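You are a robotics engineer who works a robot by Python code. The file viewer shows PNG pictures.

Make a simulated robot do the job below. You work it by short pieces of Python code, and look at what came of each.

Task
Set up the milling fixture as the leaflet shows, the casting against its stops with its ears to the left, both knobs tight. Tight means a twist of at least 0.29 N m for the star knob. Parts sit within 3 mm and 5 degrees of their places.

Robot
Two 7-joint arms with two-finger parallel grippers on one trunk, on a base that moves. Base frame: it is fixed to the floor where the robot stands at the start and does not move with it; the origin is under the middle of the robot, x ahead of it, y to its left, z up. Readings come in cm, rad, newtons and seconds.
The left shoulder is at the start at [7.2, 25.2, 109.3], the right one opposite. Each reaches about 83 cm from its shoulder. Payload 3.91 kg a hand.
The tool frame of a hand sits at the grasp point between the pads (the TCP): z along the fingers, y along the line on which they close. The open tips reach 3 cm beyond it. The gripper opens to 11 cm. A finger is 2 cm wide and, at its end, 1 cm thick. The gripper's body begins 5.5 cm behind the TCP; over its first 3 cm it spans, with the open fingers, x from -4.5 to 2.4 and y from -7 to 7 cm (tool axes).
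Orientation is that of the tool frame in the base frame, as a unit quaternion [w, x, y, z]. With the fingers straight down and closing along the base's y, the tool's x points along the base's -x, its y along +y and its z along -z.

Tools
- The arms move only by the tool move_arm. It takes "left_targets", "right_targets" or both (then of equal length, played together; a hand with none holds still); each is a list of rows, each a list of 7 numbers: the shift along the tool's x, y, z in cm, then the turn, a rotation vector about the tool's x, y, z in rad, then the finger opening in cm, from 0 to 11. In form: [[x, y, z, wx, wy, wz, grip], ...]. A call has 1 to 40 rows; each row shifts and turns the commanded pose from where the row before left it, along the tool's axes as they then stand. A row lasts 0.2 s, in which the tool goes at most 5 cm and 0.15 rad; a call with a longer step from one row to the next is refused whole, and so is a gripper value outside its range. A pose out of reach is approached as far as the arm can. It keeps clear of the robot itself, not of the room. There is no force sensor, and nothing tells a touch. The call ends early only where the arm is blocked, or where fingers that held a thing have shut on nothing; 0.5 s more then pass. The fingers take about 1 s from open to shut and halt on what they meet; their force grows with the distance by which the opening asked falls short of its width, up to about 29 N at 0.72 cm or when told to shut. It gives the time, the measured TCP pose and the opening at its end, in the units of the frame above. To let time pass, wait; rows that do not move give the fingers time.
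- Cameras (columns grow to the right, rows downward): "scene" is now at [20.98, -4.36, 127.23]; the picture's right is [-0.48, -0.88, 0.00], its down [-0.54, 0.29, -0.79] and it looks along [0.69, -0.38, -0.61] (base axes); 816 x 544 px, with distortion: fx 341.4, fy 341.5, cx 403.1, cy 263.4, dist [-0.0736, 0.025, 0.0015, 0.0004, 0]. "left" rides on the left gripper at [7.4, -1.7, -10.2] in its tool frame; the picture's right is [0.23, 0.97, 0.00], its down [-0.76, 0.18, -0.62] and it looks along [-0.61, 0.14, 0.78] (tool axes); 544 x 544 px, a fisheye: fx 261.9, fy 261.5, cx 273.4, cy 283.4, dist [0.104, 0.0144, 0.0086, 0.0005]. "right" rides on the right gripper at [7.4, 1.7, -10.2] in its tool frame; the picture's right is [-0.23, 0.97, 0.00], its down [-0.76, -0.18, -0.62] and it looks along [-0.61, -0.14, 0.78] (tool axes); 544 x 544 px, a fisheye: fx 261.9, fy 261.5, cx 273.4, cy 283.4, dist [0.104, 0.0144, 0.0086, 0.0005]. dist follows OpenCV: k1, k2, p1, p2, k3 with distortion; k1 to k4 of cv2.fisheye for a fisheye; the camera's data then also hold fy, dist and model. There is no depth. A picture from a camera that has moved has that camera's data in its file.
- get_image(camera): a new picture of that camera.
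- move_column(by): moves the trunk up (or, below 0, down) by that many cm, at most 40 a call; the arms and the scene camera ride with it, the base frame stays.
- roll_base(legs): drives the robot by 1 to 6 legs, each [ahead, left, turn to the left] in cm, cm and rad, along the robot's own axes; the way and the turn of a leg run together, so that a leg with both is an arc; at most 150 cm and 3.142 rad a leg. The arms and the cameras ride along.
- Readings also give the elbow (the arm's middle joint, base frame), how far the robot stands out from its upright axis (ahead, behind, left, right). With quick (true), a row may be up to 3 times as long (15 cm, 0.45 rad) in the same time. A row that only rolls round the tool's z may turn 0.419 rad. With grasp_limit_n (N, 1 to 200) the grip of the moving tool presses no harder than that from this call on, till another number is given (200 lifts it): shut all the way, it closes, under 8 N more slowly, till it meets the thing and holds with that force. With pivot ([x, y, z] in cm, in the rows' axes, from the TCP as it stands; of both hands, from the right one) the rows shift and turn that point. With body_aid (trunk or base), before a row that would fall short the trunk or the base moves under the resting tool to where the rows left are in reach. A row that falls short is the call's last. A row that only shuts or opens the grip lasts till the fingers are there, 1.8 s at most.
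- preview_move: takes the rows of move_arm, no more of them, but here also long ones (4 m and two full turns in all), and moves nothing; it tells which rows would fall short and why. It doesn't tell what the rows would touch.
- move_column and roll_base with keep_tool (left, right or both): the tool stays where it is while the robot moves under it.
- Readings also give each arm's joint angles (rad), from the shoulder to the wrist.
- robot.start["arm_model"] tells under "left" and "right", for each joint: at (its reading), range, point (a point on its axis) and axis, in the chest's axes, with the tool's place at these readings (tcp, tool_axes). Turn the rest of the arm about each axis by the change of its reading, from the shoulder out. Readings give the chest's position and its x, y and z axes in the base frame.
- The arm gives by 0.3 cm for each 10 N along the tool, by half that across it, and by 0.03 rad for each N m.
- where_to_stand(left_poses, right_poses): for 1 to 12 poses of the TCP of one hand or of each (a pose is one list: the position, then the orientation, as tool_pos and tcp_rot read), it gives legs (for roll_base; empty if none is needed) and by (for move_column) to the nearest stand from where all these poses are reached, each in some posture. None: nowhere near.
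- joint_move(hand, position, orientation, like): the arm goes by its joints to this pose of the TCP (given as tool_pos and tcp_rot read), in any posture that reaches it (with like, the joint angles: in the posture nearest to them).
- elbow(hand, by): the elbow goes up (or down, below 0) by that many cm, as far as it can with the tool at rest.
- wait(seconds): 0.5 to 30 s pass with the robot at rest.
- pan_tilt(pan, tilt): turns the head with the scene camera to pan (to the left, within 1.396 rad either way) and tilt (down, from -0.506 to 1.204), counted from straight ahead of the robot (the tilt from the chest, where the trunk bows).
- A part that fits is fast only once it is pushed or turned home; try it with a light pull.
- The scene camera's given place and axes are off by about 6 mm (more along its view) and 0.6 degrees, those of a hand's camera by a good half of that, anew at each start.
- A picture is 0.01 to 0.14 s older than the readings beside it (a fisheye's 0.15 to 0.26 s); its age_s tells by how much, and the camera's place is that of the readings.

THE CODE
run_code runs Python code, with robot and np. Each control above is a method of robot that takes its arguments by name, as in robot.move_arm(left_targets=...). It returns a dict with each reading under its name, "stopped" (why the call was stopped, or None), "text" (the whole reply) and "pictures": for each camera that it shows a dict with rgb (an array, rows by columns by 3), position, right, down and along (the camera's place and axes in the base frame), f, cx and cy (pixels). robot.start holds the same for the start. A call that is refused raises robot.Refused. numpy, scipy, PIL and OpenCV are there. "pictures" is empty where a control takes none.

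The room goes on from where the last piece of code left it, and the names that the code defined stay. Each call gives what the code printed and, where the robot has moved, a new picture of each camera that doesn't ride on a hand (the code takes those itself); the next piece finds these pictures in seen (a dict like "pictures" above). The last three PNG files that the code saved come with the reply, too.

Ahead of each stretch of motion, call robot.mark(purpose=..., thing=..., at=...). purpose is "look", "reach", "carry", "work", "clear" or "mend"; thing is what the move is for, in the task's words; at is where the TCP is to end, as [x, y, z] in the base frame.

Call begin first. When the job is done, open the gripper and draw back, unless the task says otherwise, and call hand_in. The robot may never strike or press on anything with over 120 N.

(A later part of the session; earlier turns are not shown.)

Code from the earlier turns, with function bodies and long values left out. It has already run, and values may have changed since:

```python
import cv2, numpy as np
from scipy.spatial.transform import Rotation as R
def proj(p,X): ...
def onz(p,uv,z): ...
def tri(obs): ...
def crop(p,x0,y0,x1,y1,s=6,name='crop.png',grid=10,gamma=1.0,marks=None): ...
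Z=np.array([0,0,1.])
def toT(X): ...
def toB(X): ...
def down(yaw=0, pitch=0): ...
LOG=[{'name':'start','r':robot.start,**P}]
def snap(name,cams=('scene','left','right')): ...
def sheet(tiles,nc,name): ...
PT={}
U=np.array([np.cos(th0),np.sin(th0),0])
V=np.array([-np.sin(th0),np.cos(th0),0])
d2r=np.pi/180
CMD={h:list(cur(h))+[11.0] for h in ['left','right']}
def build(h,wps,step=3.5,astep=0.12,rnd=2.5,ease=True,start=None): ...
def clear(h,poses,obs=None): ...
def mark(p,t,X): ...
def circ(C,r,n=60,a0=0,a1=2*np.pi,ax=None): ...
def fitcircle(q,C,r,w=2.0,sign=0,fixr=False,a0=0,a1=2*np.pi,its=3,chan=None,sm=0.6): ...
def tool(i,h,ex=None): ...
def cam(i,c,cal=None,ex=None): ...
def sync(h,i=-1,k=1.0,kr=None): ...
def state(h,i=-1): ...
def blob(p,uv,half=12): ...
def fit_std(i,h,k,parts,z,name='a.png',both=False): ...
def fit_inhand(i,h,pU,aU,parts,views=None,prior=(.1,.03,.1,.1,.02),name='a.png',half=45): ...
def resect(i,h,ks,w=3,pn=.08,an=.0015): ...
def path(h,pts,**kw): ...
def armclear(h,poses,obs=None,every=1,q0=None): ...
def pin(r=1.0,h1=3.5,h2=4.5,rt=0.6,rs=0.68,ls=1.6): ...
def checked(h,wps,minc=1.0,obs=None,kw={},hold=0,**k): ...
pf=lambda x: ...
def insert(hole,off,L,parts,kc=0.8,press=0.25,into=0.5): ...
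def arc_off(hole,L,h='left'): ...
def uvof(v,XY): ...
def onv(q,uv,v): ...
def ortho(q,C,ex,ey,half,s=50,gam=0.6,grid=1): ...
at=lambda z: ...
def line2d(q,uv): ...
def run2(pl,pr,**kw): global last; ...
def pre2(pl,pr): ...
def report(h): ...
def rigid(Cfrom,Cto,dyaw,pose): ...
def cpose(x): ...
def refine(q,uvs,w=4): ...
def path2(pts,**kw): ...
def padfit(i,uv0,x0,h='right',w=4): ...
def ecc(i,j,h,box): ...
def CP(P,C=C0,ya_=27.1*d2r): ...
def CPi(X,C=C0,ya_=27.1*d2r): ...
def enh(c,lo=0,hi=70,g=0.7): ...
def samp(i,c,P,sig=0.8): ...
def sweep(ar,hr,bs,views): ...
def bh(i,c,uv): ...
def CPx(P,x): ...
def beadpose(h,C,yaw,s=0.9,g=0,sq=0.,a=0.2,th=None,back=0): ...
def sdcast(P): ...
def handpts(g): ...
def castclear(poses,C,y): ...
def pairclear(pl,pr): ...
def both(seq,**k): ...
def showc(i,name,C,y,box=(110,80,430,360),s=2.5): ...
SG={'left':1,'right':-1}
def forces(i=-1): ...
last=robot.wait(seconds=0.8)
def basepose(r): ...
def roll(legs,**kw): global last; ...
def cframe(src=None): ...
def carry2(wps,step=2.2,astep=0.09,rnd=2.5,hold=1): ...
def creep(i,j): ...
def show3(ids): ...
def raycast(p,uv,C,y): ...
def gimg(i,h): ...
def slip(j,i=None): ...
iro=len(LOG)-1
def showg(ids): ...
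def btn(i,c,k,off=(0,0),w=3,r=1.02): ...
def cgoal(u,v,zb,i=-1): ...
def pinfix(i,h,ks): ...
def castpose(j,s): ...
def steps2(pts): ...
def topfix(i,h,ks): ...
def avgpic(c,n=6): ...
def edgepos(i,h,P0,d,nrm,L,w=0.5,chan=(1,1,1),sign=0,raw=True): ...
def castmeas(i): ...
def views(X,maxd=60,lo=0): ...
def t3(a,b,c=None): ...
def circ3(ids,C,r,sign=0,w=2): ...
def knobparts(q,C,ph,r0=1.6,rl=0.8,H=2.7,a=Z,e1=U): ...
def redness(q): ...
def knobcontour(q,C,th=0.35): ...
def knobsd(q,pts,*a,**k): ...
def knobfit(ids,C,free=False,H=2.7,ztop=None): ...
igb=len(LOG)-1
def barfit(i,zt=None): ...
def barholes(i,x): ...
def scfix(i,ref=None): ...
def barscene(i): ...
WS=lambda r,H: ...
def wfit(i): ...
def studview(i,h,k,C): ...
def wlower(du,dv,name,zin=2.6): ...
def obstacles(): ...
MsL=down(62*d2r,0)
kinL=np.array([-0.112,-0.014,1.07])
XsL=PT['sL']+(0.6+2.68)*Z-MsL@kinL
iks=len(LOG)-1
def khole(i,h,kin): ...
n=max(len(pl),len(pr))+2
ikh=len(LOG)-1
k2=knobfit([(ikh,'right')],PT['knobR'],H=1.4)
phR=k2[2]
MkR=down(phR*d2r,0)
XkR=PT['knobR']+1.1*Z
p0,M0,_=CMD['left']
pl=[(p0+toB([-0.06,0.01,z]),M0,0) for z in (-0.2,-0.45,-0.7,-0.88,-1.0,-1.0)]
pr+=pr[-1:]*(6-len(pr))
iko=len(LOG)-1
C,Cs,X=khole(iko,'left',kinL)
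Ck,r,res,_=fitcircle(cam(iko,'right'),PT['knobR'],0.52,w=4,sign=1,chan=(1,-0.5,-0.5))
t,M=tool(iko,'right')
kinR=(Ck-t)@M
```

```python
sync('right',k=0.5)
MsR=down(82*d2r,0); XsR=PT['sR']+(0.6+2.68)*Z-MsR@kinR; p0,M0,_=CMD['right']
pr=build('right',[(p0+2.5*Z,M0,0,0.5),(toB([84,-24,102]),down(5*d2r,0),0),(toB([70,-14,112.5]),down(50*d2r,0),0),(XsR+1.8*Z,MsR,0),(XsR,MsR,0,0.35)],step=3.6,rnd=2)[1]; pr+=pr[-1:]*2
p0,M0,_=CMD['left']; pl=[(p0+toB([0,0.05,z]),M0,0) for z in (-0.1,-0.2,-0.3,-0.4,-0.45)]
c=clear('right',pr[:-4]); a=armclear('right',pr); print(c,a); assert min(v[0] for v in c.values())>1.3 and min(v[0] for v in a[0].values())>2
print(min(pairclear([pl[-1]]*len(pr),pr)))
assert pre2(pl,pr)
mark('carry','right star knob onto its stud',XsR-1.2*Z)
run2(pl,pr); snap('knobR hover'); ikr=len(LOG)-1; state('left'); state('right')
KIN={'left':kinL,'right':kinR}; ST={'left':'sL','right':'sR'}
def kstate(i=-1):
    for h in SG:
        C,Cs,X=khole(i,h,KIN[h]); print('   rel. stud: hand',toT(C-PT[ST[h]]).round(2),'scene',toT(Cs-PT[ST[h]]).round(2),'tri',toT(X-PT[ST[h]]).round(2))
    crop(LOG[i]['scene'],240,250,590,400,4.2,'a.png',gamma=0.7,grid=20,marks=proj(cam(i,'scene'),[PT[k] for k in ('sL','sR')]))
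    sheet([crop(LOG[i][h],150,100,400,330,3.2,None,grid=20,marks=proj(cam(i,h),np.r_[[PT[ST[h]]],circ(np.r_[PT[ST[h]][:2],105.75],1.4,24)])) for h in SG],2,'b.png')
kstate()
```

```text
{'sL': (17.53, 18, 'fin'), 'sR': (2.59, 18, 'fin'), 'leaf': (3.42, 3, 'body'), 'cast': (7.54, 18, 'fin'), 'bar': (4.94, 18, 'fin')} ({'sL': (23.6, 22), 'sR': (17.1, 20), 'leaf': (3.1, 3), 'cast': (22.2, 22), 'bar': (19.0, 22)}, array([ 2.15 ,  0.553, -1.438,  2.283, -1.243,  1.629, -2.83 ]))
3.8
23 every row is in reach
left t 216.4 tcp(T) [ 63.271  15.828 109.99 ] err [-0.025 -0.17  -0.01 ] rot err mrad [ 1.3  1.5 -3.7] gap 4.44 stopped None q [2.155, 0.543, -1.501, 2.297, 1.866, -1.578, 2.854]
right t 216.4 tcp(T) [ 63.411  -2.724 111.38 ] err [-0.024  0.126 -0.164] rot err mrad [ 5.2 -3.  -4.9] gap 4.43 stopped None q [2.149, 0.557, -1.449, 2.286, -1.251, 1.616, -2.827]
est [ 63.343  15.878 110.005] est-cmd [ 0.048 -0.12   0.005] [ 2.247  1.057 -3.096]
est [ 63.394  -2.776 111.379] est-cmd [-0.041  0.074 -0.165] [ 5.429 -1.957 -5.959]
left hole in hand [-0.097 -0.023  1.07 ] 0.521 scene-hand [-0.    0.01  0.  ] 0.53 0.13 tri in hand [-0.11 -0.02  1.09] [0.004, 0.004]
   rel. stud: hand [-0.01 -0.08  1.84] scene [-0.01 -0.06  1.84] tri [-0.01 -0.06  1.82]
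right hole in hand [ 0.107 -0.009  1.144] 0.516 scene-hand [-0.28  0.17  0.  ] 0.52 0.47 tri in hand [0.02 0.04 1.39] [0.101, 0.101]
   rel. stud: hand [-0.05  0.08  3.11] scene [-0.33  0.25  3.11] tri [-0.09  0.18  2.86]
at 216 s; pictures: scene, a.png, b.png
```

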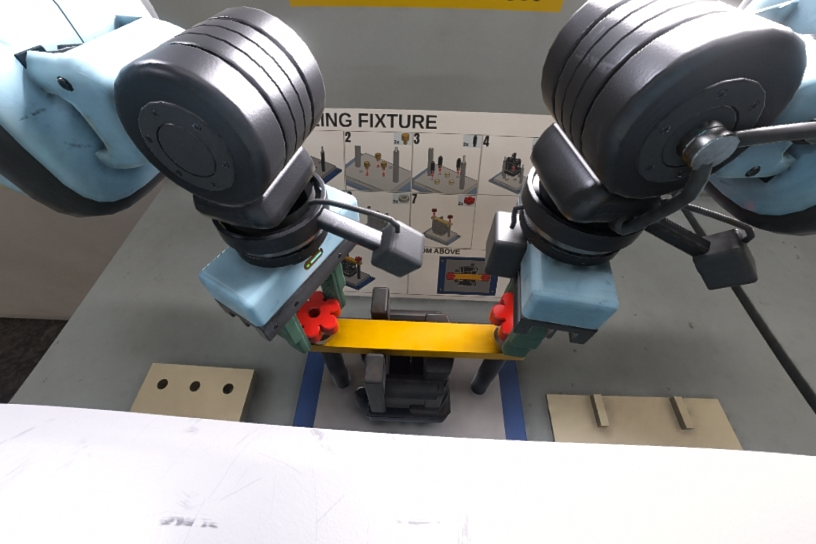

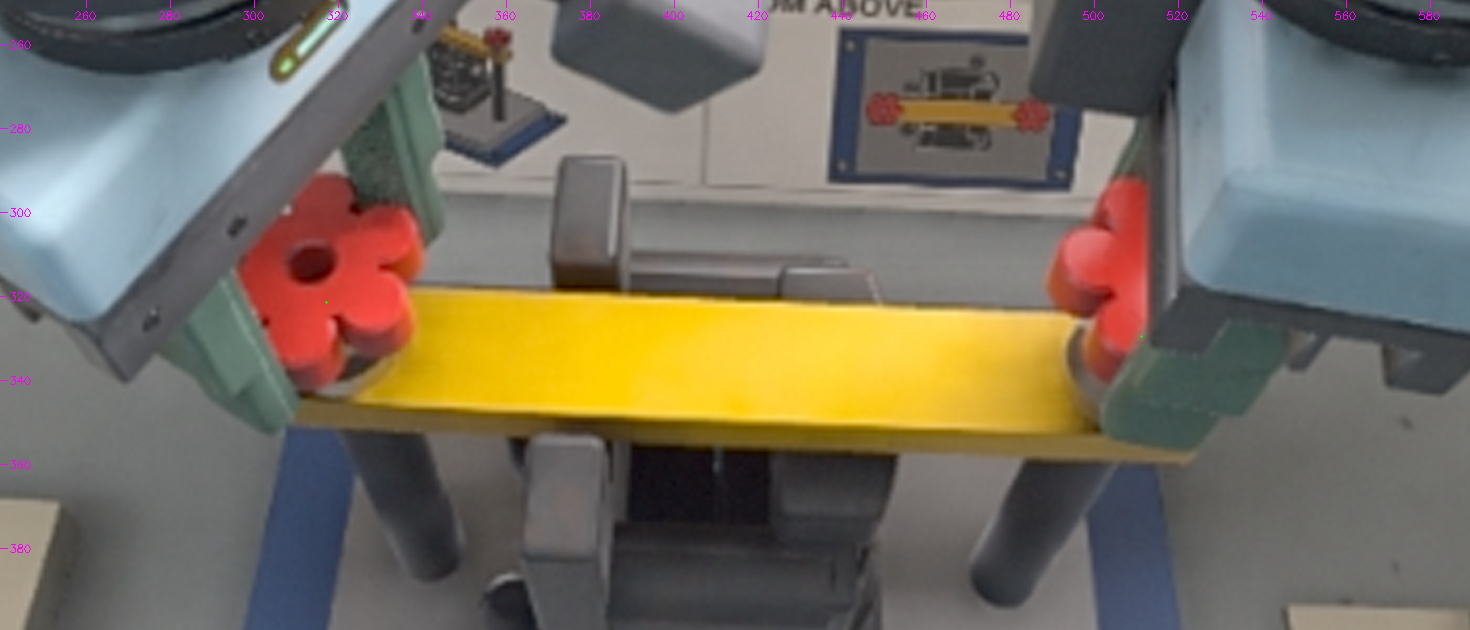

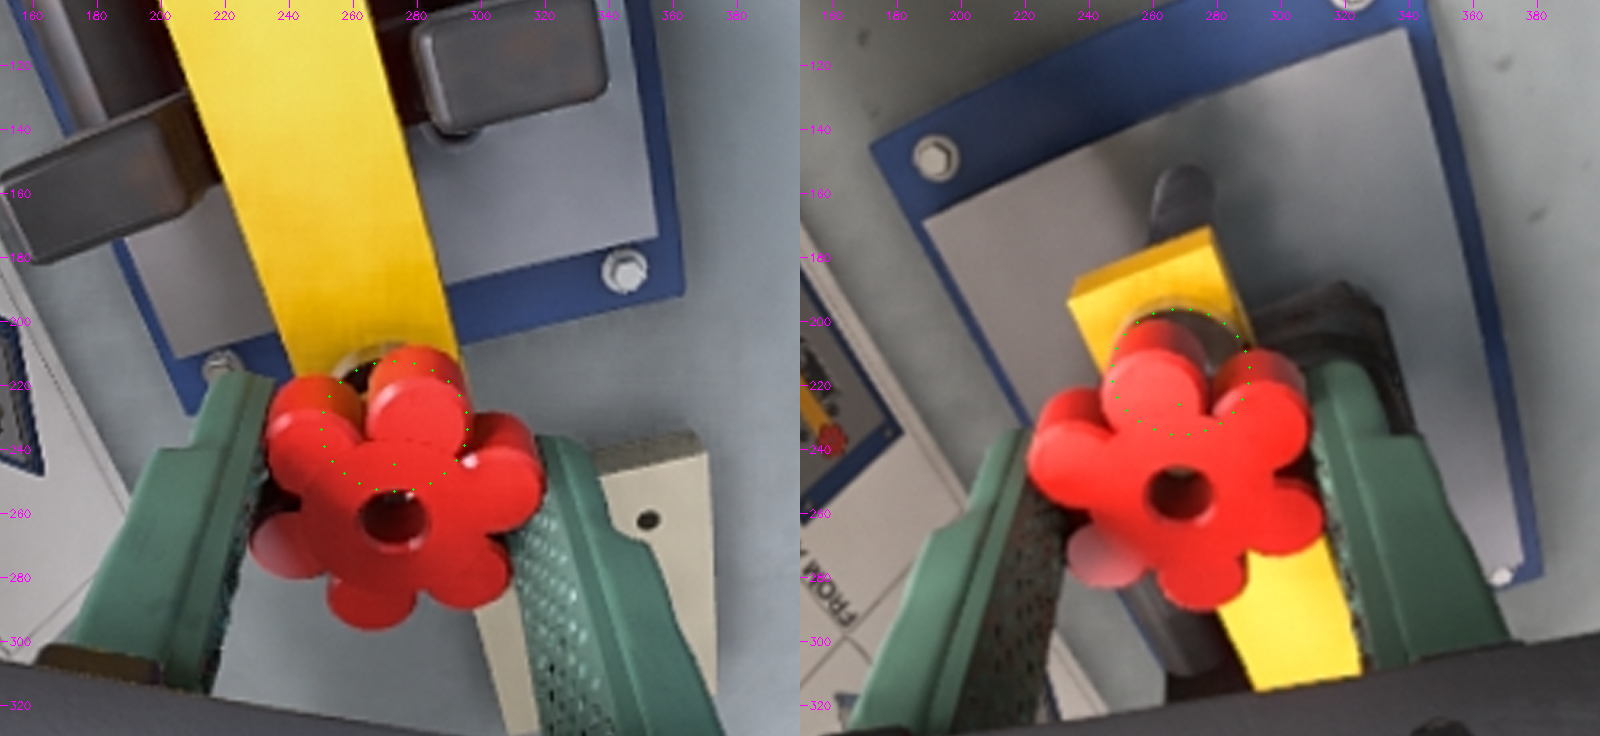

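```python
def shift2(L_,R_,**kw):
    return run2(*[[(CMD[h][0]+toB(p),CMD[h][1],CMD[h][2]) for p in P] for h,P in zip(SG,(L_,R_))],**kw)
shift2([(0,-0.03,z) for z in (-0.07,-0.15,-0.23,-0.3,-0.35)],[(0.02,-0.01,z) for z in (-0.25,-0.55,-0.85,-1.15,-1.4,-1.5,-1.5,-1.5)])
snap('knobs on'); ikk=len(LOG)-1; state('left'); state('right'); kstate()
```

```text
left t 218.1 tcp(T) [ 63.271  15.828 109.99 ] err [-0.025 -0.14   0.34 ] rot err mrad [ 1.3  1.5 -3.7] gap 4.44 stopped None q [2.155, 0.543, -1.499, 2.297, 1.868, -1.58, 2.854]
right t 218.1 tcp(T) [ 63.444  -2.899 110.09 ] err [-0.011 -0.04   0.046] rot err mrad [ 1.4 -5.5 -7.5] gap 4.43 stopped None q [2.143, 0.56, -1.485, 2.3, -1.285, 1.592, -2.824]
est [ 63.332  15.871 109.994] est-cmd [ 0.037 -0.096  0.344] [ 2.537  1.503 -3.212]
est [ 63.44   -2.887 110.098] est-cmd [-0.015 -0.027  0.054] [ 1.794 -5.498 -8.298]
left hole in hand [-0.092 -0.028  1.07 ] 0.525 scene-hand [0.01 0.02 0.  ] 0.52 0.11 tri in hand [-0.11 -0.03  1.08] [0.008, 0.008]
   rel. stud: hand [-0.02 -0.09  1.82] scene [-0.01 -0.07  1.82] tri [-0.01 -0.07  1.81]
right hole in hand [ 0.11  -0.005  1.144] 0.514 scene-hand [0.11 0.07 0.  ] 0.64 0.62 tri in hand [ 0.05 -0.06  1.18] [0.059, 0.059]
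   rel. stud: hand [-0.   -0.04  1.83] scene [0.11 0.03 1.83] tri [0.06 0.01 1.8 ]
at 218 s; pictures: scene, a.png, b.png
```

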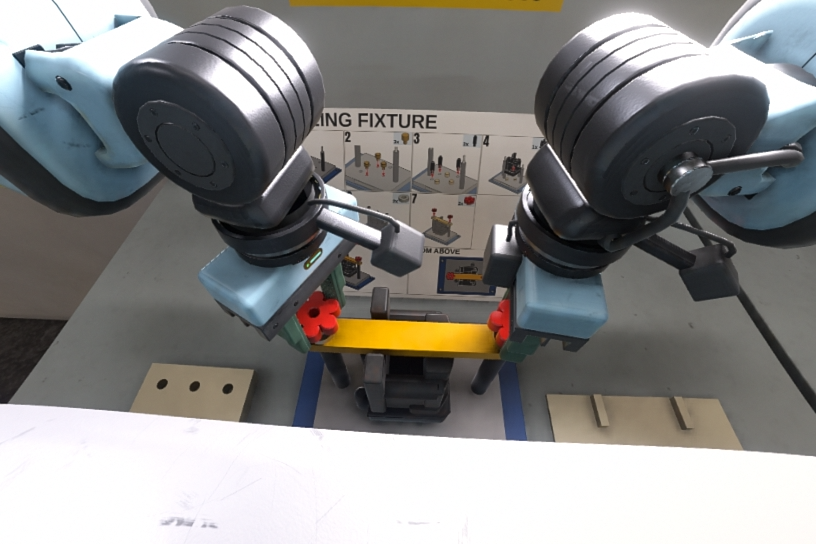

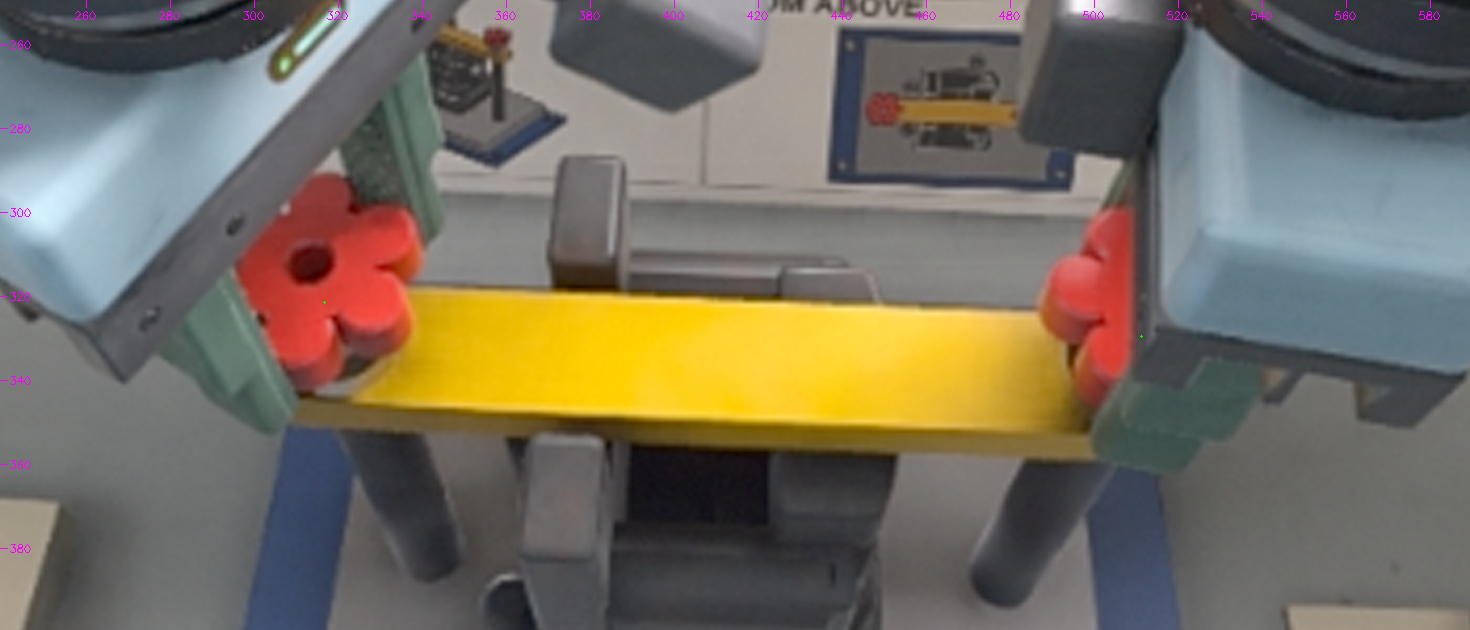

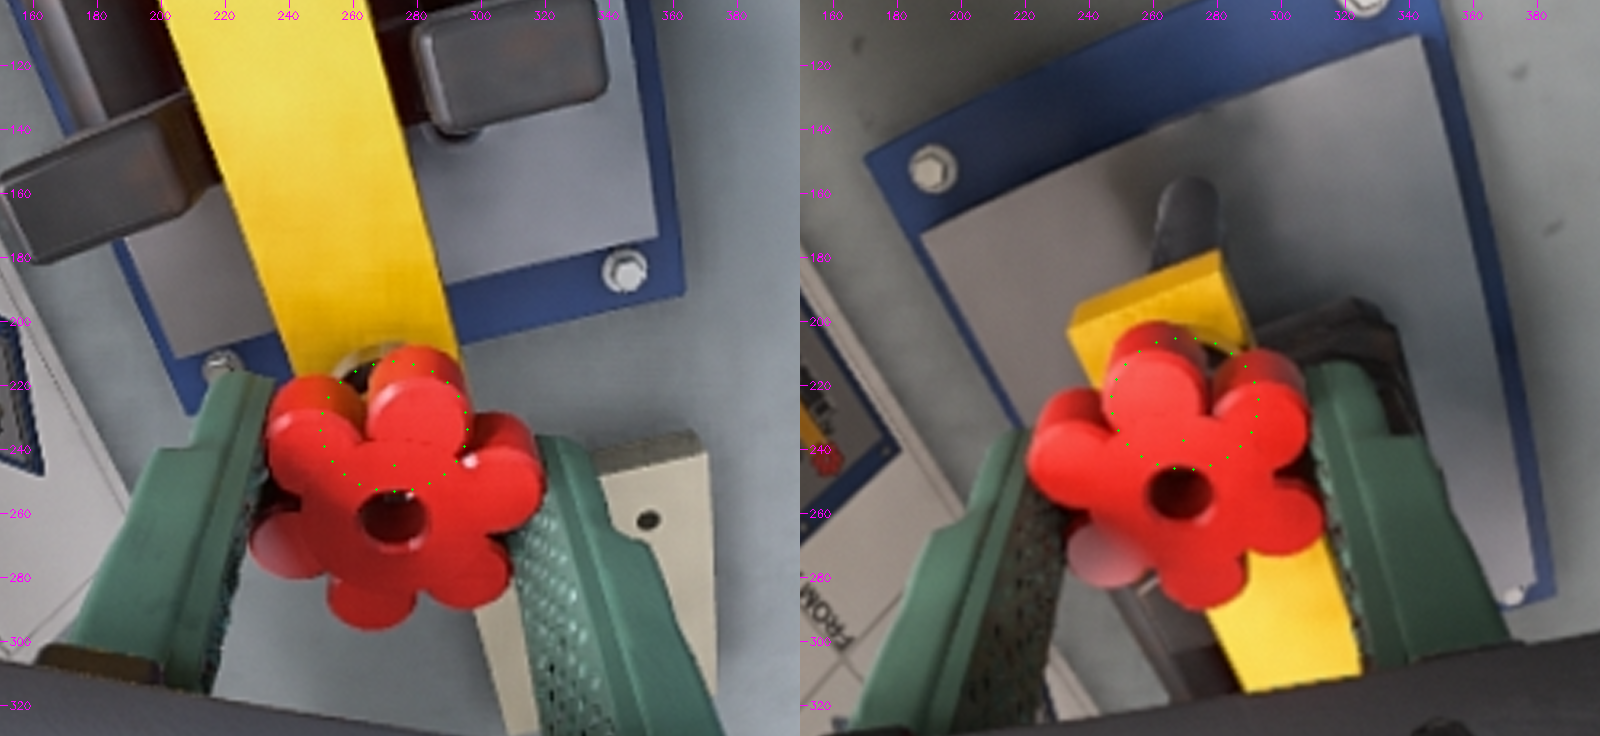

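```python
def twist(h,angs,dzs=None,g=None,kin=None,start=None):
    p0,M0,g0=start or CMD[h]; k=np.r_[(KIN[h] if kin is None else kin)[:2],0]; out=[]
    for j,a in enumerate(angs):
        M=M0@R.from_euler('z',a).as_matrix(); out.append((p0+M0@k-M@k-(0 if dzs is None else dzs[j])*Z,M,g0 if g is None else g))
    return out
def ramp(total,mx=0.41):
    n=int(np.ceil(abs(total)/mx+1-1e-9)); w=np.ones(n); w[0]=w[-1]=0.5
    if n==2: w[:]=1
    return np.cumsum(w)/w.sum()*total
def lag(i=-1):
    o={}
    for h in SG:
        t,M=tool(i,h); o[h]=-1e3*R.from_matrix(CMD[h][1].T@M).as_rotvec()[2]
        print(h,'lag mrad',round(o[h],1),'knob top over stud',round((t+M@KIN[h]-PT[ST[h]])[2],3),'est-cmd',toT(t-CMD[h][0]).round(2),'gap',LOG[i]['r'][h+'_finger_gap'],'q7',LOG[i]['r'][h+'_joint angles'][6],LOG[i]['r'][h+" joints allow a turn about the tool's z of"])
    return o
def report(h):
    if last['stopped']: print('STOPPED',last['stopped'])
    known=('time_s','left_','right_','trunk travel','robot x','stands out','chest ','head pan','left joints allow','right joints allow')
    for l in last['text'].split('\n'):
        if not l.startswith(known): print('   >>',l)
KIN['left']=np.array([-0.1,-0.02,1.07]); lag()
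a=ramp(2.87); pl=twist('left',a); pr=twist('right',a,np.minimum(0.28,0.2*np.arange(1,len(a)+1)))
pl+=pl[-1:]; pr+=pr[-1:]
full=np.linspace(0.4,5.7,14); print(pairclear(twist('left',full),twist('right',full)))
pre2(twist('left',full),twist('right',full))
assert pre2(pl,pr)
mark('work','both star knobs: screw them down',pl[-1][0])
run2(pl,pr); snap('turn1a'); lag(); kstate()
```

```text
left lag mrad -3.2 knob top over stud 1.824 est-cmd [ 0.04 -0.1   0.34] gap 4.44 q7 2.854 [5.934, -0.175]
right lag mrad -8.3 knob top over stud 1.833 est-cmd [-0.01 -0.03  0.05] gap 4.43 q7 -2.824 [6.283, -0.175]
[4.5, 4.6, 4.4, 4.5, 5.2, 4.5, 4.2, 4.0, 2.9, 4.5, 4.5, 4.6, 1.8, 4.1]
14 every row is in reach
9 every row is in reach
Traceback (most recent call last):
  File "code139", line 29, in <module>
    run2(pl,pr); snap('turn1a'); lag(); kstate()
    ~~~~^^^^^^^
  File "code73", line 5, in run2
    last=robot.move_arm(left_targets=rows_of(CMD['left'],pl),right_targets=rows_of(CMD['right'],pr),**kw)
Refused: row 1 steps farther than a row can; nothing moved
at 218 s; pictures: scene
```

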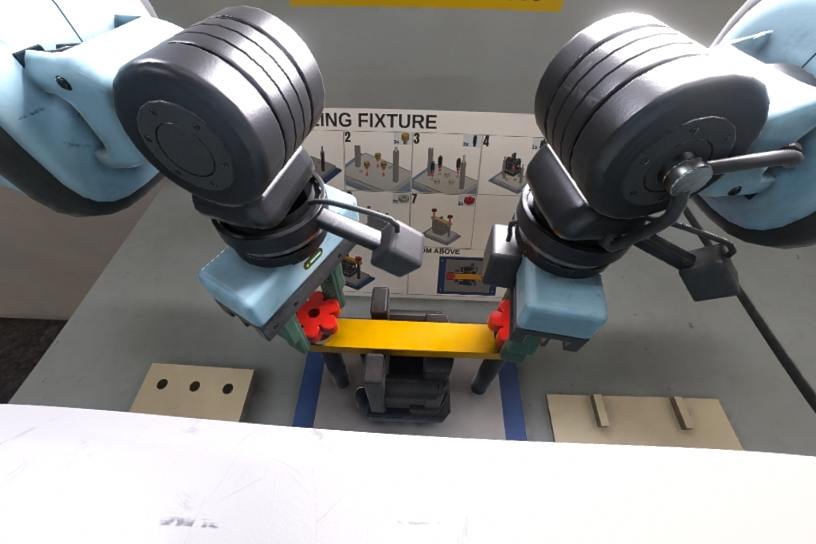

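```python
def rows_of(s0,poses):
    rows=[];p0,M0=s0[0],s0[1]
    for p,M,g in poses:
        r=np.r_[M0.T@(p-p0),R.from_matrix(M0.T@M).as_rotvec(),g]; r[np.abs(r)<1e-7]=0
        rows.append([float(x) for x in r]); p0,M0=p,M
    return rows
def spin(start,angs,g=None): return [(start[0],start[1]@R.from_euler('z',a).as_matrix(),start[2] if g is None else g) for a in angs]
P2={}
for h,d in zip(SG,[(0.055,0.045,0),(0,-0.14,-0.28)]):
    s=(CMD[h][0]+toB(d),CMD[h][1],0); P2[h]=[s]+spin(s,ramp(2.87)); P2[h]+=P2[h][-1:]
run2(P2['left'],P2['right']); snap('turn1a'); lag(); kstate()
```

```text
left lag mrad 2.7 knob top over stud 1.734 est-cmd [0.06 0.19 0.25] gap 4.44 q7 0.028 [2.967, -3.316]
right lag mrad 2.3 knob top over stud 1.727 est-cmd [-0.07 -0.04  0.23] gap 4.43 q7 -0.056 [3.316, -2.967]
left hole in hand [-0.114 -0.004  1.07 ] 0.522 scene-hand [ 0.04 -0.14  0.  ] 0.52 0.1 tri in hand [-0.2   0.06  1.17] [0.049, 0.049]
   rel. stud: hand [-0.03  0.06  1.73] scene [ 0.01 -0.09  1.73] tri [ 0.01 -0.04  1.64]
right hole in hand [0.094 0.02  1.144] 0.508 scene-hand [ 0.07 -0.03  0.  ] 0.56 0.1 tri in hand [0.11 0.04 1.07] [0.027, 0.027]
   rel. stud: hand [-0.05  0.01  1.73] scene [ 0.03 -0.03  1.73] tri [-0.03  0.03  1.81]
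at 220 s; pictures: scene, a.png, b.png
```

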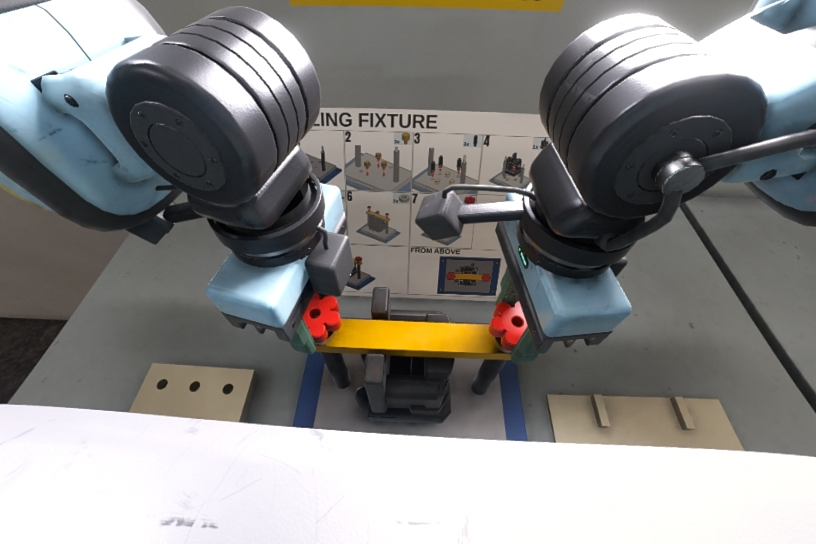

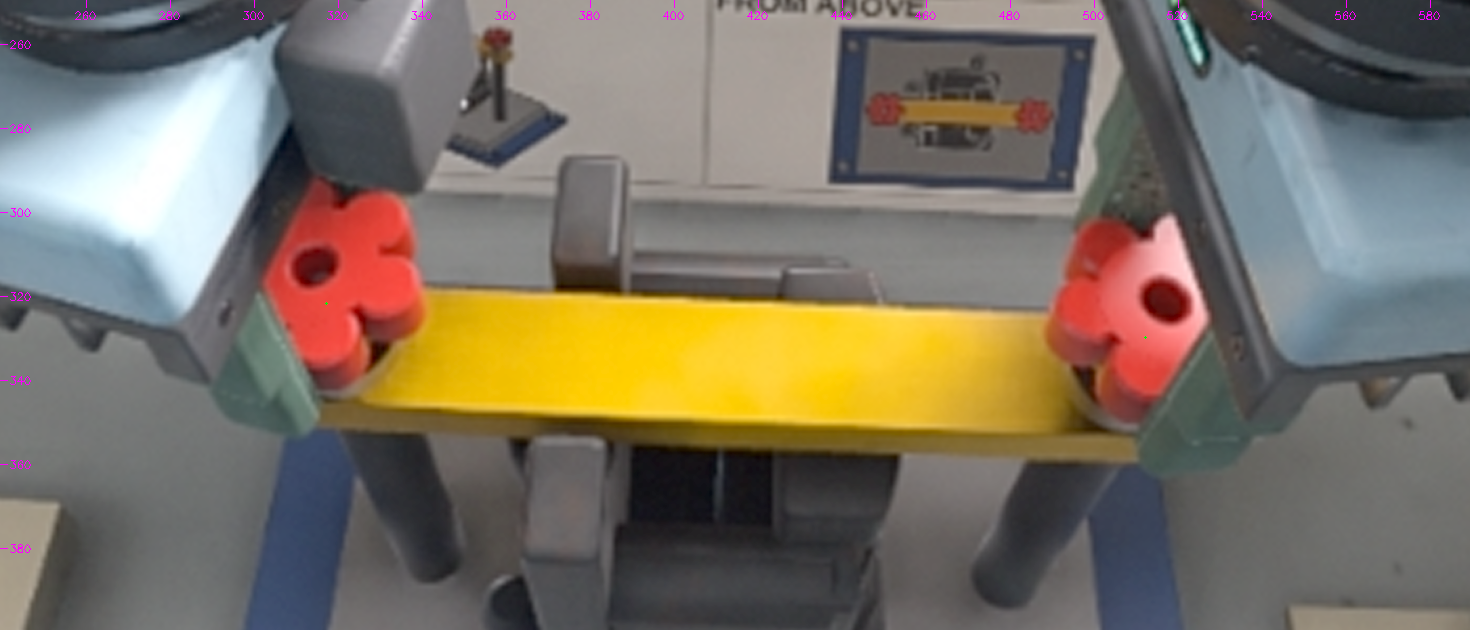

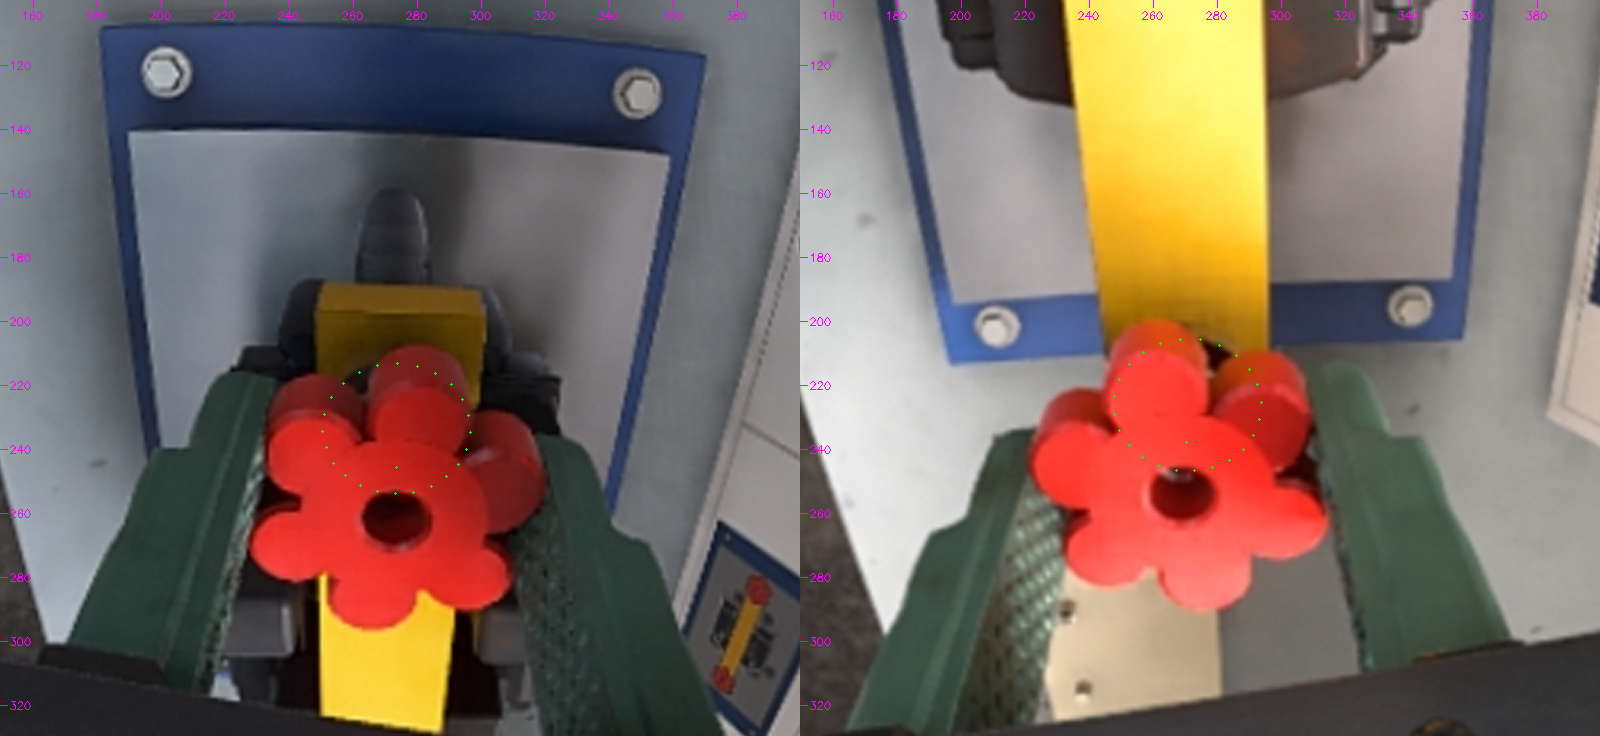

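```python
def turn2(aL,aR,hold=1,mx=0.41,**kw):
    n=ramp(max(abs(aL),abs(aR)),mx); n=n/n[-1]
    P=[spin(CMD[h],n*a) for h,a in zip(SG,(aL,aR))]; return run2(*[p+p[-1:]*hold for p in P],**kw)
turn2(2.8,2.8); snap('turn1b'); lag(); kstate()
```

```text
left lag mrad 1.3 knob top over stud 1.702 est-cmd [ 0.13 -0.18  0.22] gap 4.44 q7 -2.765 [0.175, -6.283]
right lag mrad -0.5 knob top over stud 1.635 est-cmd [-0.04  0.09  0.13] gap 4.43 q7 2.59 [0.524, -5.934]
left hole in hand [-0.089 -0.02   1.07 ] 0.528 scene-hand [-0.15  0.33  0.  ] 0.56 0.42 tri in hand [-0.42 -0.01  1.38] [0.114, 0.114]
   rel. stud: hand [ 0.06 -0.11  1.7 ] scene [-0.09  0.22  1.7 ] tri [0.02 0.21 1.39]
right hole in hand [ 0.119 -0.004  1.144] 0.511 scene-hand [0.02 0.01 0.  ] 0.56 0.12 tri in hand [ 0.12 -0.02  1.14] [0.012, 0.012]
   rel. stud: hand [ 0.03 -0.05  1.63] scene [ 0.05 -0.04  1.63] tri [ 0.04 -0.05  1.64]
at 222 s; pictures: scene, a.png, b.png
```

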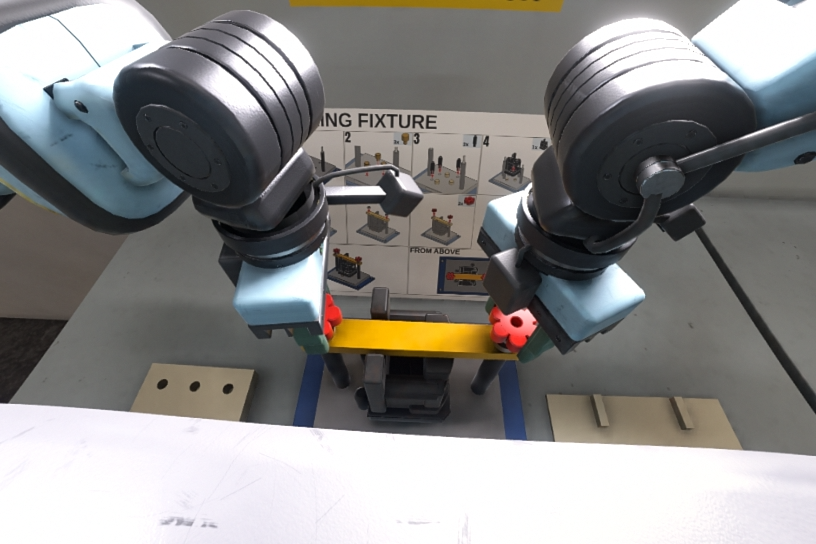

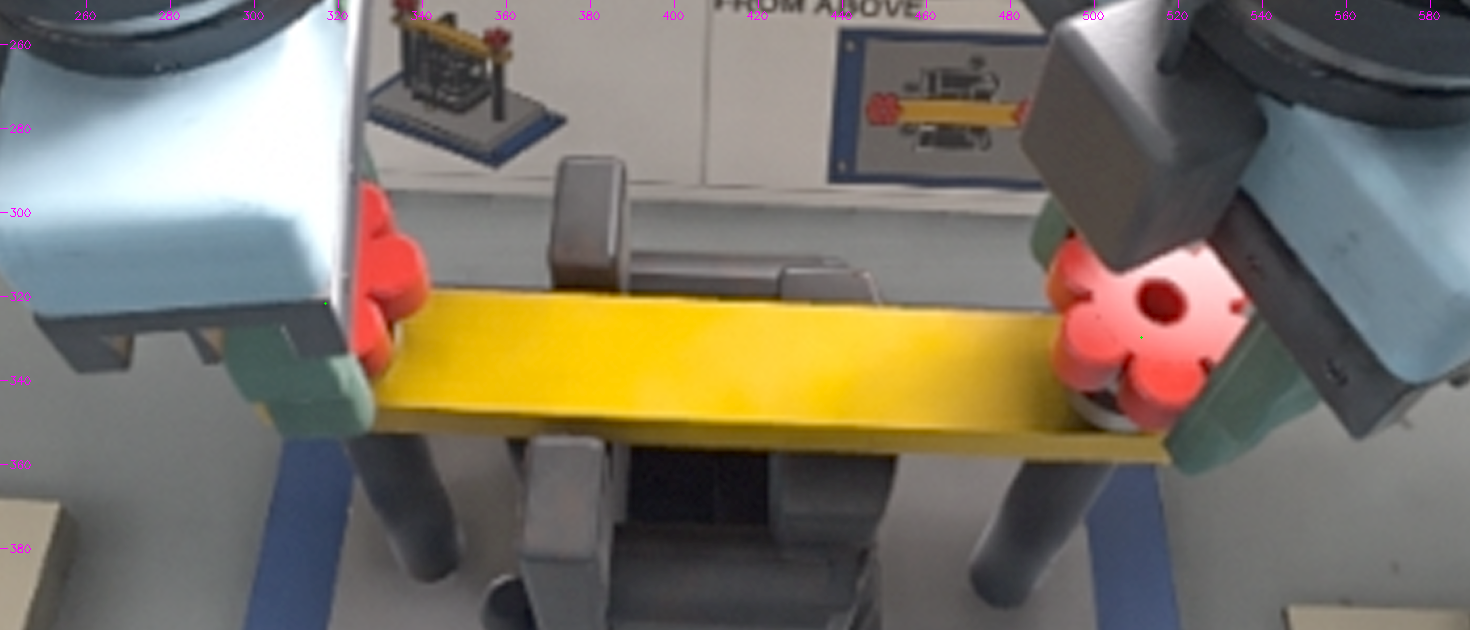

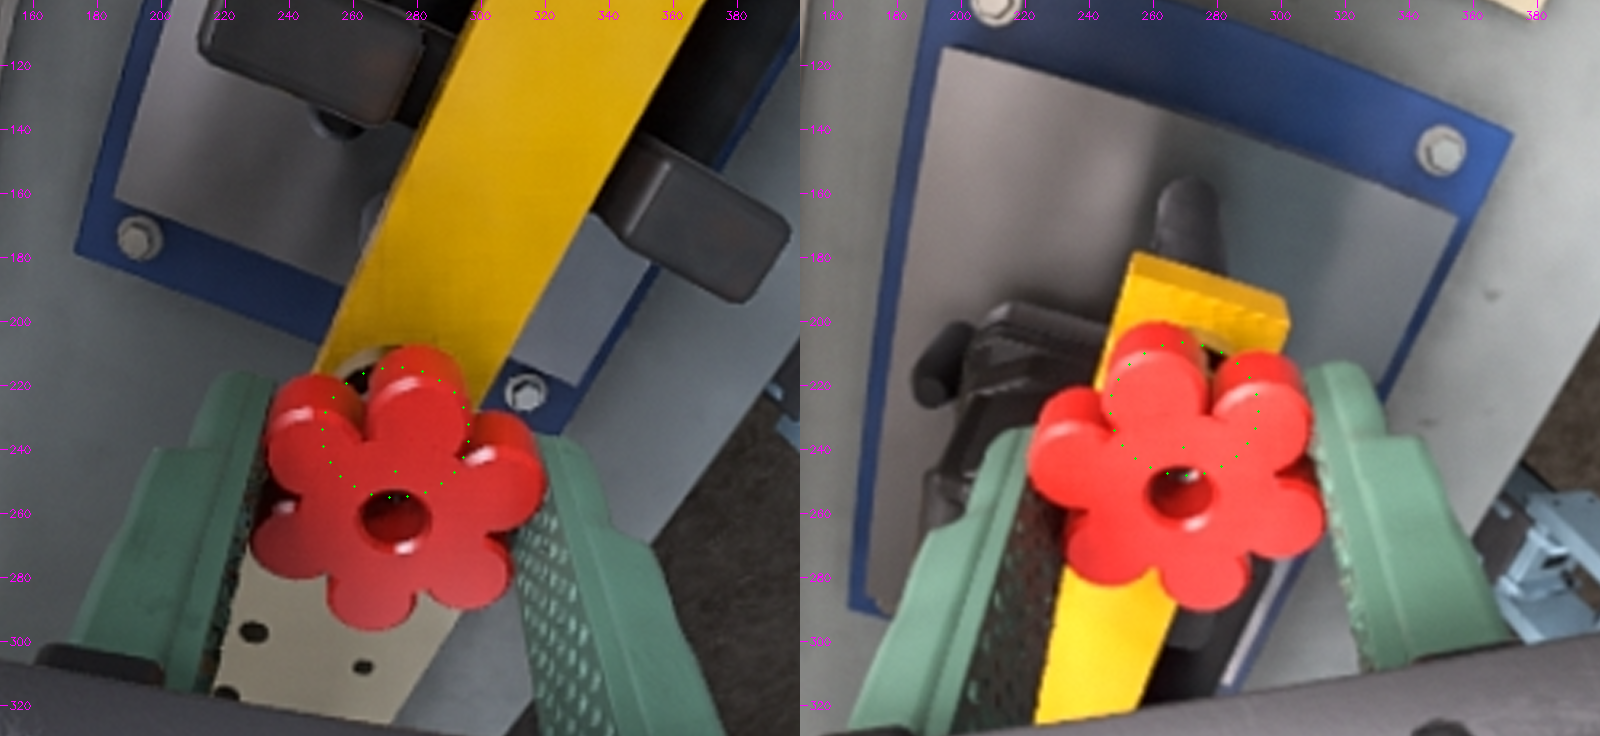

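```python
def regrip(nL=5,nR=5,sh=((0,0,0),(0,0,0)),**kw):
    P=[]; n=ramp(max(nL,nR)*np.pi/3); n=n/n[-1]
    for h,k,d in zip(SG,(nL,nR),sh):
        s=(CMD[h][0],CMD[h][1],6.2); p=[s]
        if np.abs(sh).max()>0: s=(s[0]+toB(d),s[1]@R.from_euler('z',-0.14).as_matrix(),6.2); p.append(s); p+=spin(s,-n*(k*np.pi/3-0.14))
        else: p+=spin(s,-n*k*np.pi/3)
        p+=[p[-1],(p[-1][0],p[-1][1],0)]; P.append(p)
    return run2(*P,**kw)
def kscene(i=-1):
    qs=cam(i,'scene'); o=[]
    for h in SG:
        t,M=tool(i,h); q=cam(i,h); C=fitcircle(q,t+M@KIN[h],0.52,w=4,sign=1,chan=(1,0,0))[0]
        Cs,rs,ress,_=fitcircle(qs,PT[ST[h]]+1.5*Z,0.53,w=3,sign=1,chan=(1,0,0)); uv=proj(qs,Cs)
        zs=np.arange(108,109.3,0.005); Pz=np.array([onz(qs,uv,z) for z in zs]); ax=AX[h]; z=zs[np.linalg.norm(Pz[:,:2]-ax[:2],axis=1).argmin()]
        print(h,'scene: top over stud',round(z-PT[ST[h]][2],3),'res',round(ress,2),'| in hand',((onz(q,proj(q,C),z)-t)@M).round(2)); o.append((z,ress,(onz(q,proj(q,C),z)-t)@M))
    return o
AX={'left':PT['sL']+toB([-0.01,-0.07,0]),'right':PT['sR']+toB([0.03,-0.03,0])}
kscene(ikk); kscene(-2); kscene(-1)
regrip(sh=((0.05,0.03,0),(-0.02,0,-0.05))); snap('regrip1'); o=kscene()
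for h,k in zip(SG,o):
    if k[1]<0.25: KIN[h]=k[2]
l0=lag(); kstate()
if all(4.3<last[h+'_finger_gap']<4.55 for h in SG):
    turn2(2.8,2.8); snap('turn2a'); l=lag(); kscene()
    if max(l.values())<7:
        turn2(2.436,2.436); snap('turn2b'); l=lag(); kscene()
```

```text
left scene: top over stud 1.82 res 0.11 | in hand [-0.1  -0.03  1.07]
right scene: top over stud 1.325 res 0.72 | in hand [-0.2  -0.09  1.65]
left scene: top over stud 1.745 res 0.1 | in hand [-0.11 -0.01  1.06]
right scene: top over stud 1.72 res 0.1 | in hand [0.09 0.02 1.15]
left scene: top over stud 1.85 res 0.46 | in hand [ 0.01 -0.04  0.92]
right scene: top over stud 1.67 res 0.11 | in hand [0.14 0.   1.11]
left scene: top over stud 1.765 res 0.19 | in hand [ 0.04 -0.01  0.75]
right scene: top over stud 1.58 res 0.4 | in hand [0.11 0.03 0.81]
left lag mrad -0.3 knob top over stud 1.765 est-cmd [ 0.02 -0.08 -0.04] gap 4.44 q7 2.34 [5.411, -1.047]
right lag mrad -5.4 knob top over stud 1.244 est-cmd [-0.03 -0.06 -0.21] gap 4.43 q7 -2.391 [5.76, -0.698]
left hole in hand [ 0.037 -0.008  0.75 ] 0.611 scene-hand [0.01 0.04 0.  ] 0.56 0.19 tri in hand [-0.06  0.01  0.87] [0.011, 0.011]
   rel. stud: hand [-0.03 -0.1   1.76] scene [-0.02 -0.06  1.76] tri [ 0.04 -0.02  1.64]
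right hole in hand [-0.091 -0.033  1.144] 0.424 scene-hand [-0.28  0.18  0.  ] 0.4 0.39 tri in hand [-0.15  0.02  1.39] [0.119, 0.119]
   rel. stud: hand [ 0.05 -0.04  1.24] scene [-0.23  0.14  1.24] tri [0.03 0.04 0.99]
left lag mrad -6.7 knob top over stud 1.661 est-cmd [-0.   -0.   -0.14] gap 4.44 q7 -0.379 [2.618, -3.84]
right lag mrad -7.8 knob top over stud 1.184 est-cmd [ 0.01  0.03 -0.27] gap 4.43 q7 0.332 [2.967, -3.491]
left scene: top over stud 1.64 res 0.13 | in hand [ 0.09 -0.02  0.77]
right scene: top over stud 1.17 res 0.22 | in hand [-0.24 -0.04  1.16]
left lag mrad -1.0 knob top over stud 1.622 est-cmd [ 0.   -0.01 -0.18] gap 4.44 q7 -2.765 [0.175, -6.283]
right lag mrad -8.6 knob top over stud 1.154 est-cmd [ 0.01  0.02 -0.3 ] gap 4.43 q7 2.644 [0.524, -5.934]
left scene: top over stud 1.125 res 0.46 | in hand [-0.2   0.05  1.25]
right scene: top over stud 1.53 res 0.1 | in hand [ 0.02 -0.01  0.77]
at 231 s; pictures: scene, a.png, b.png
```

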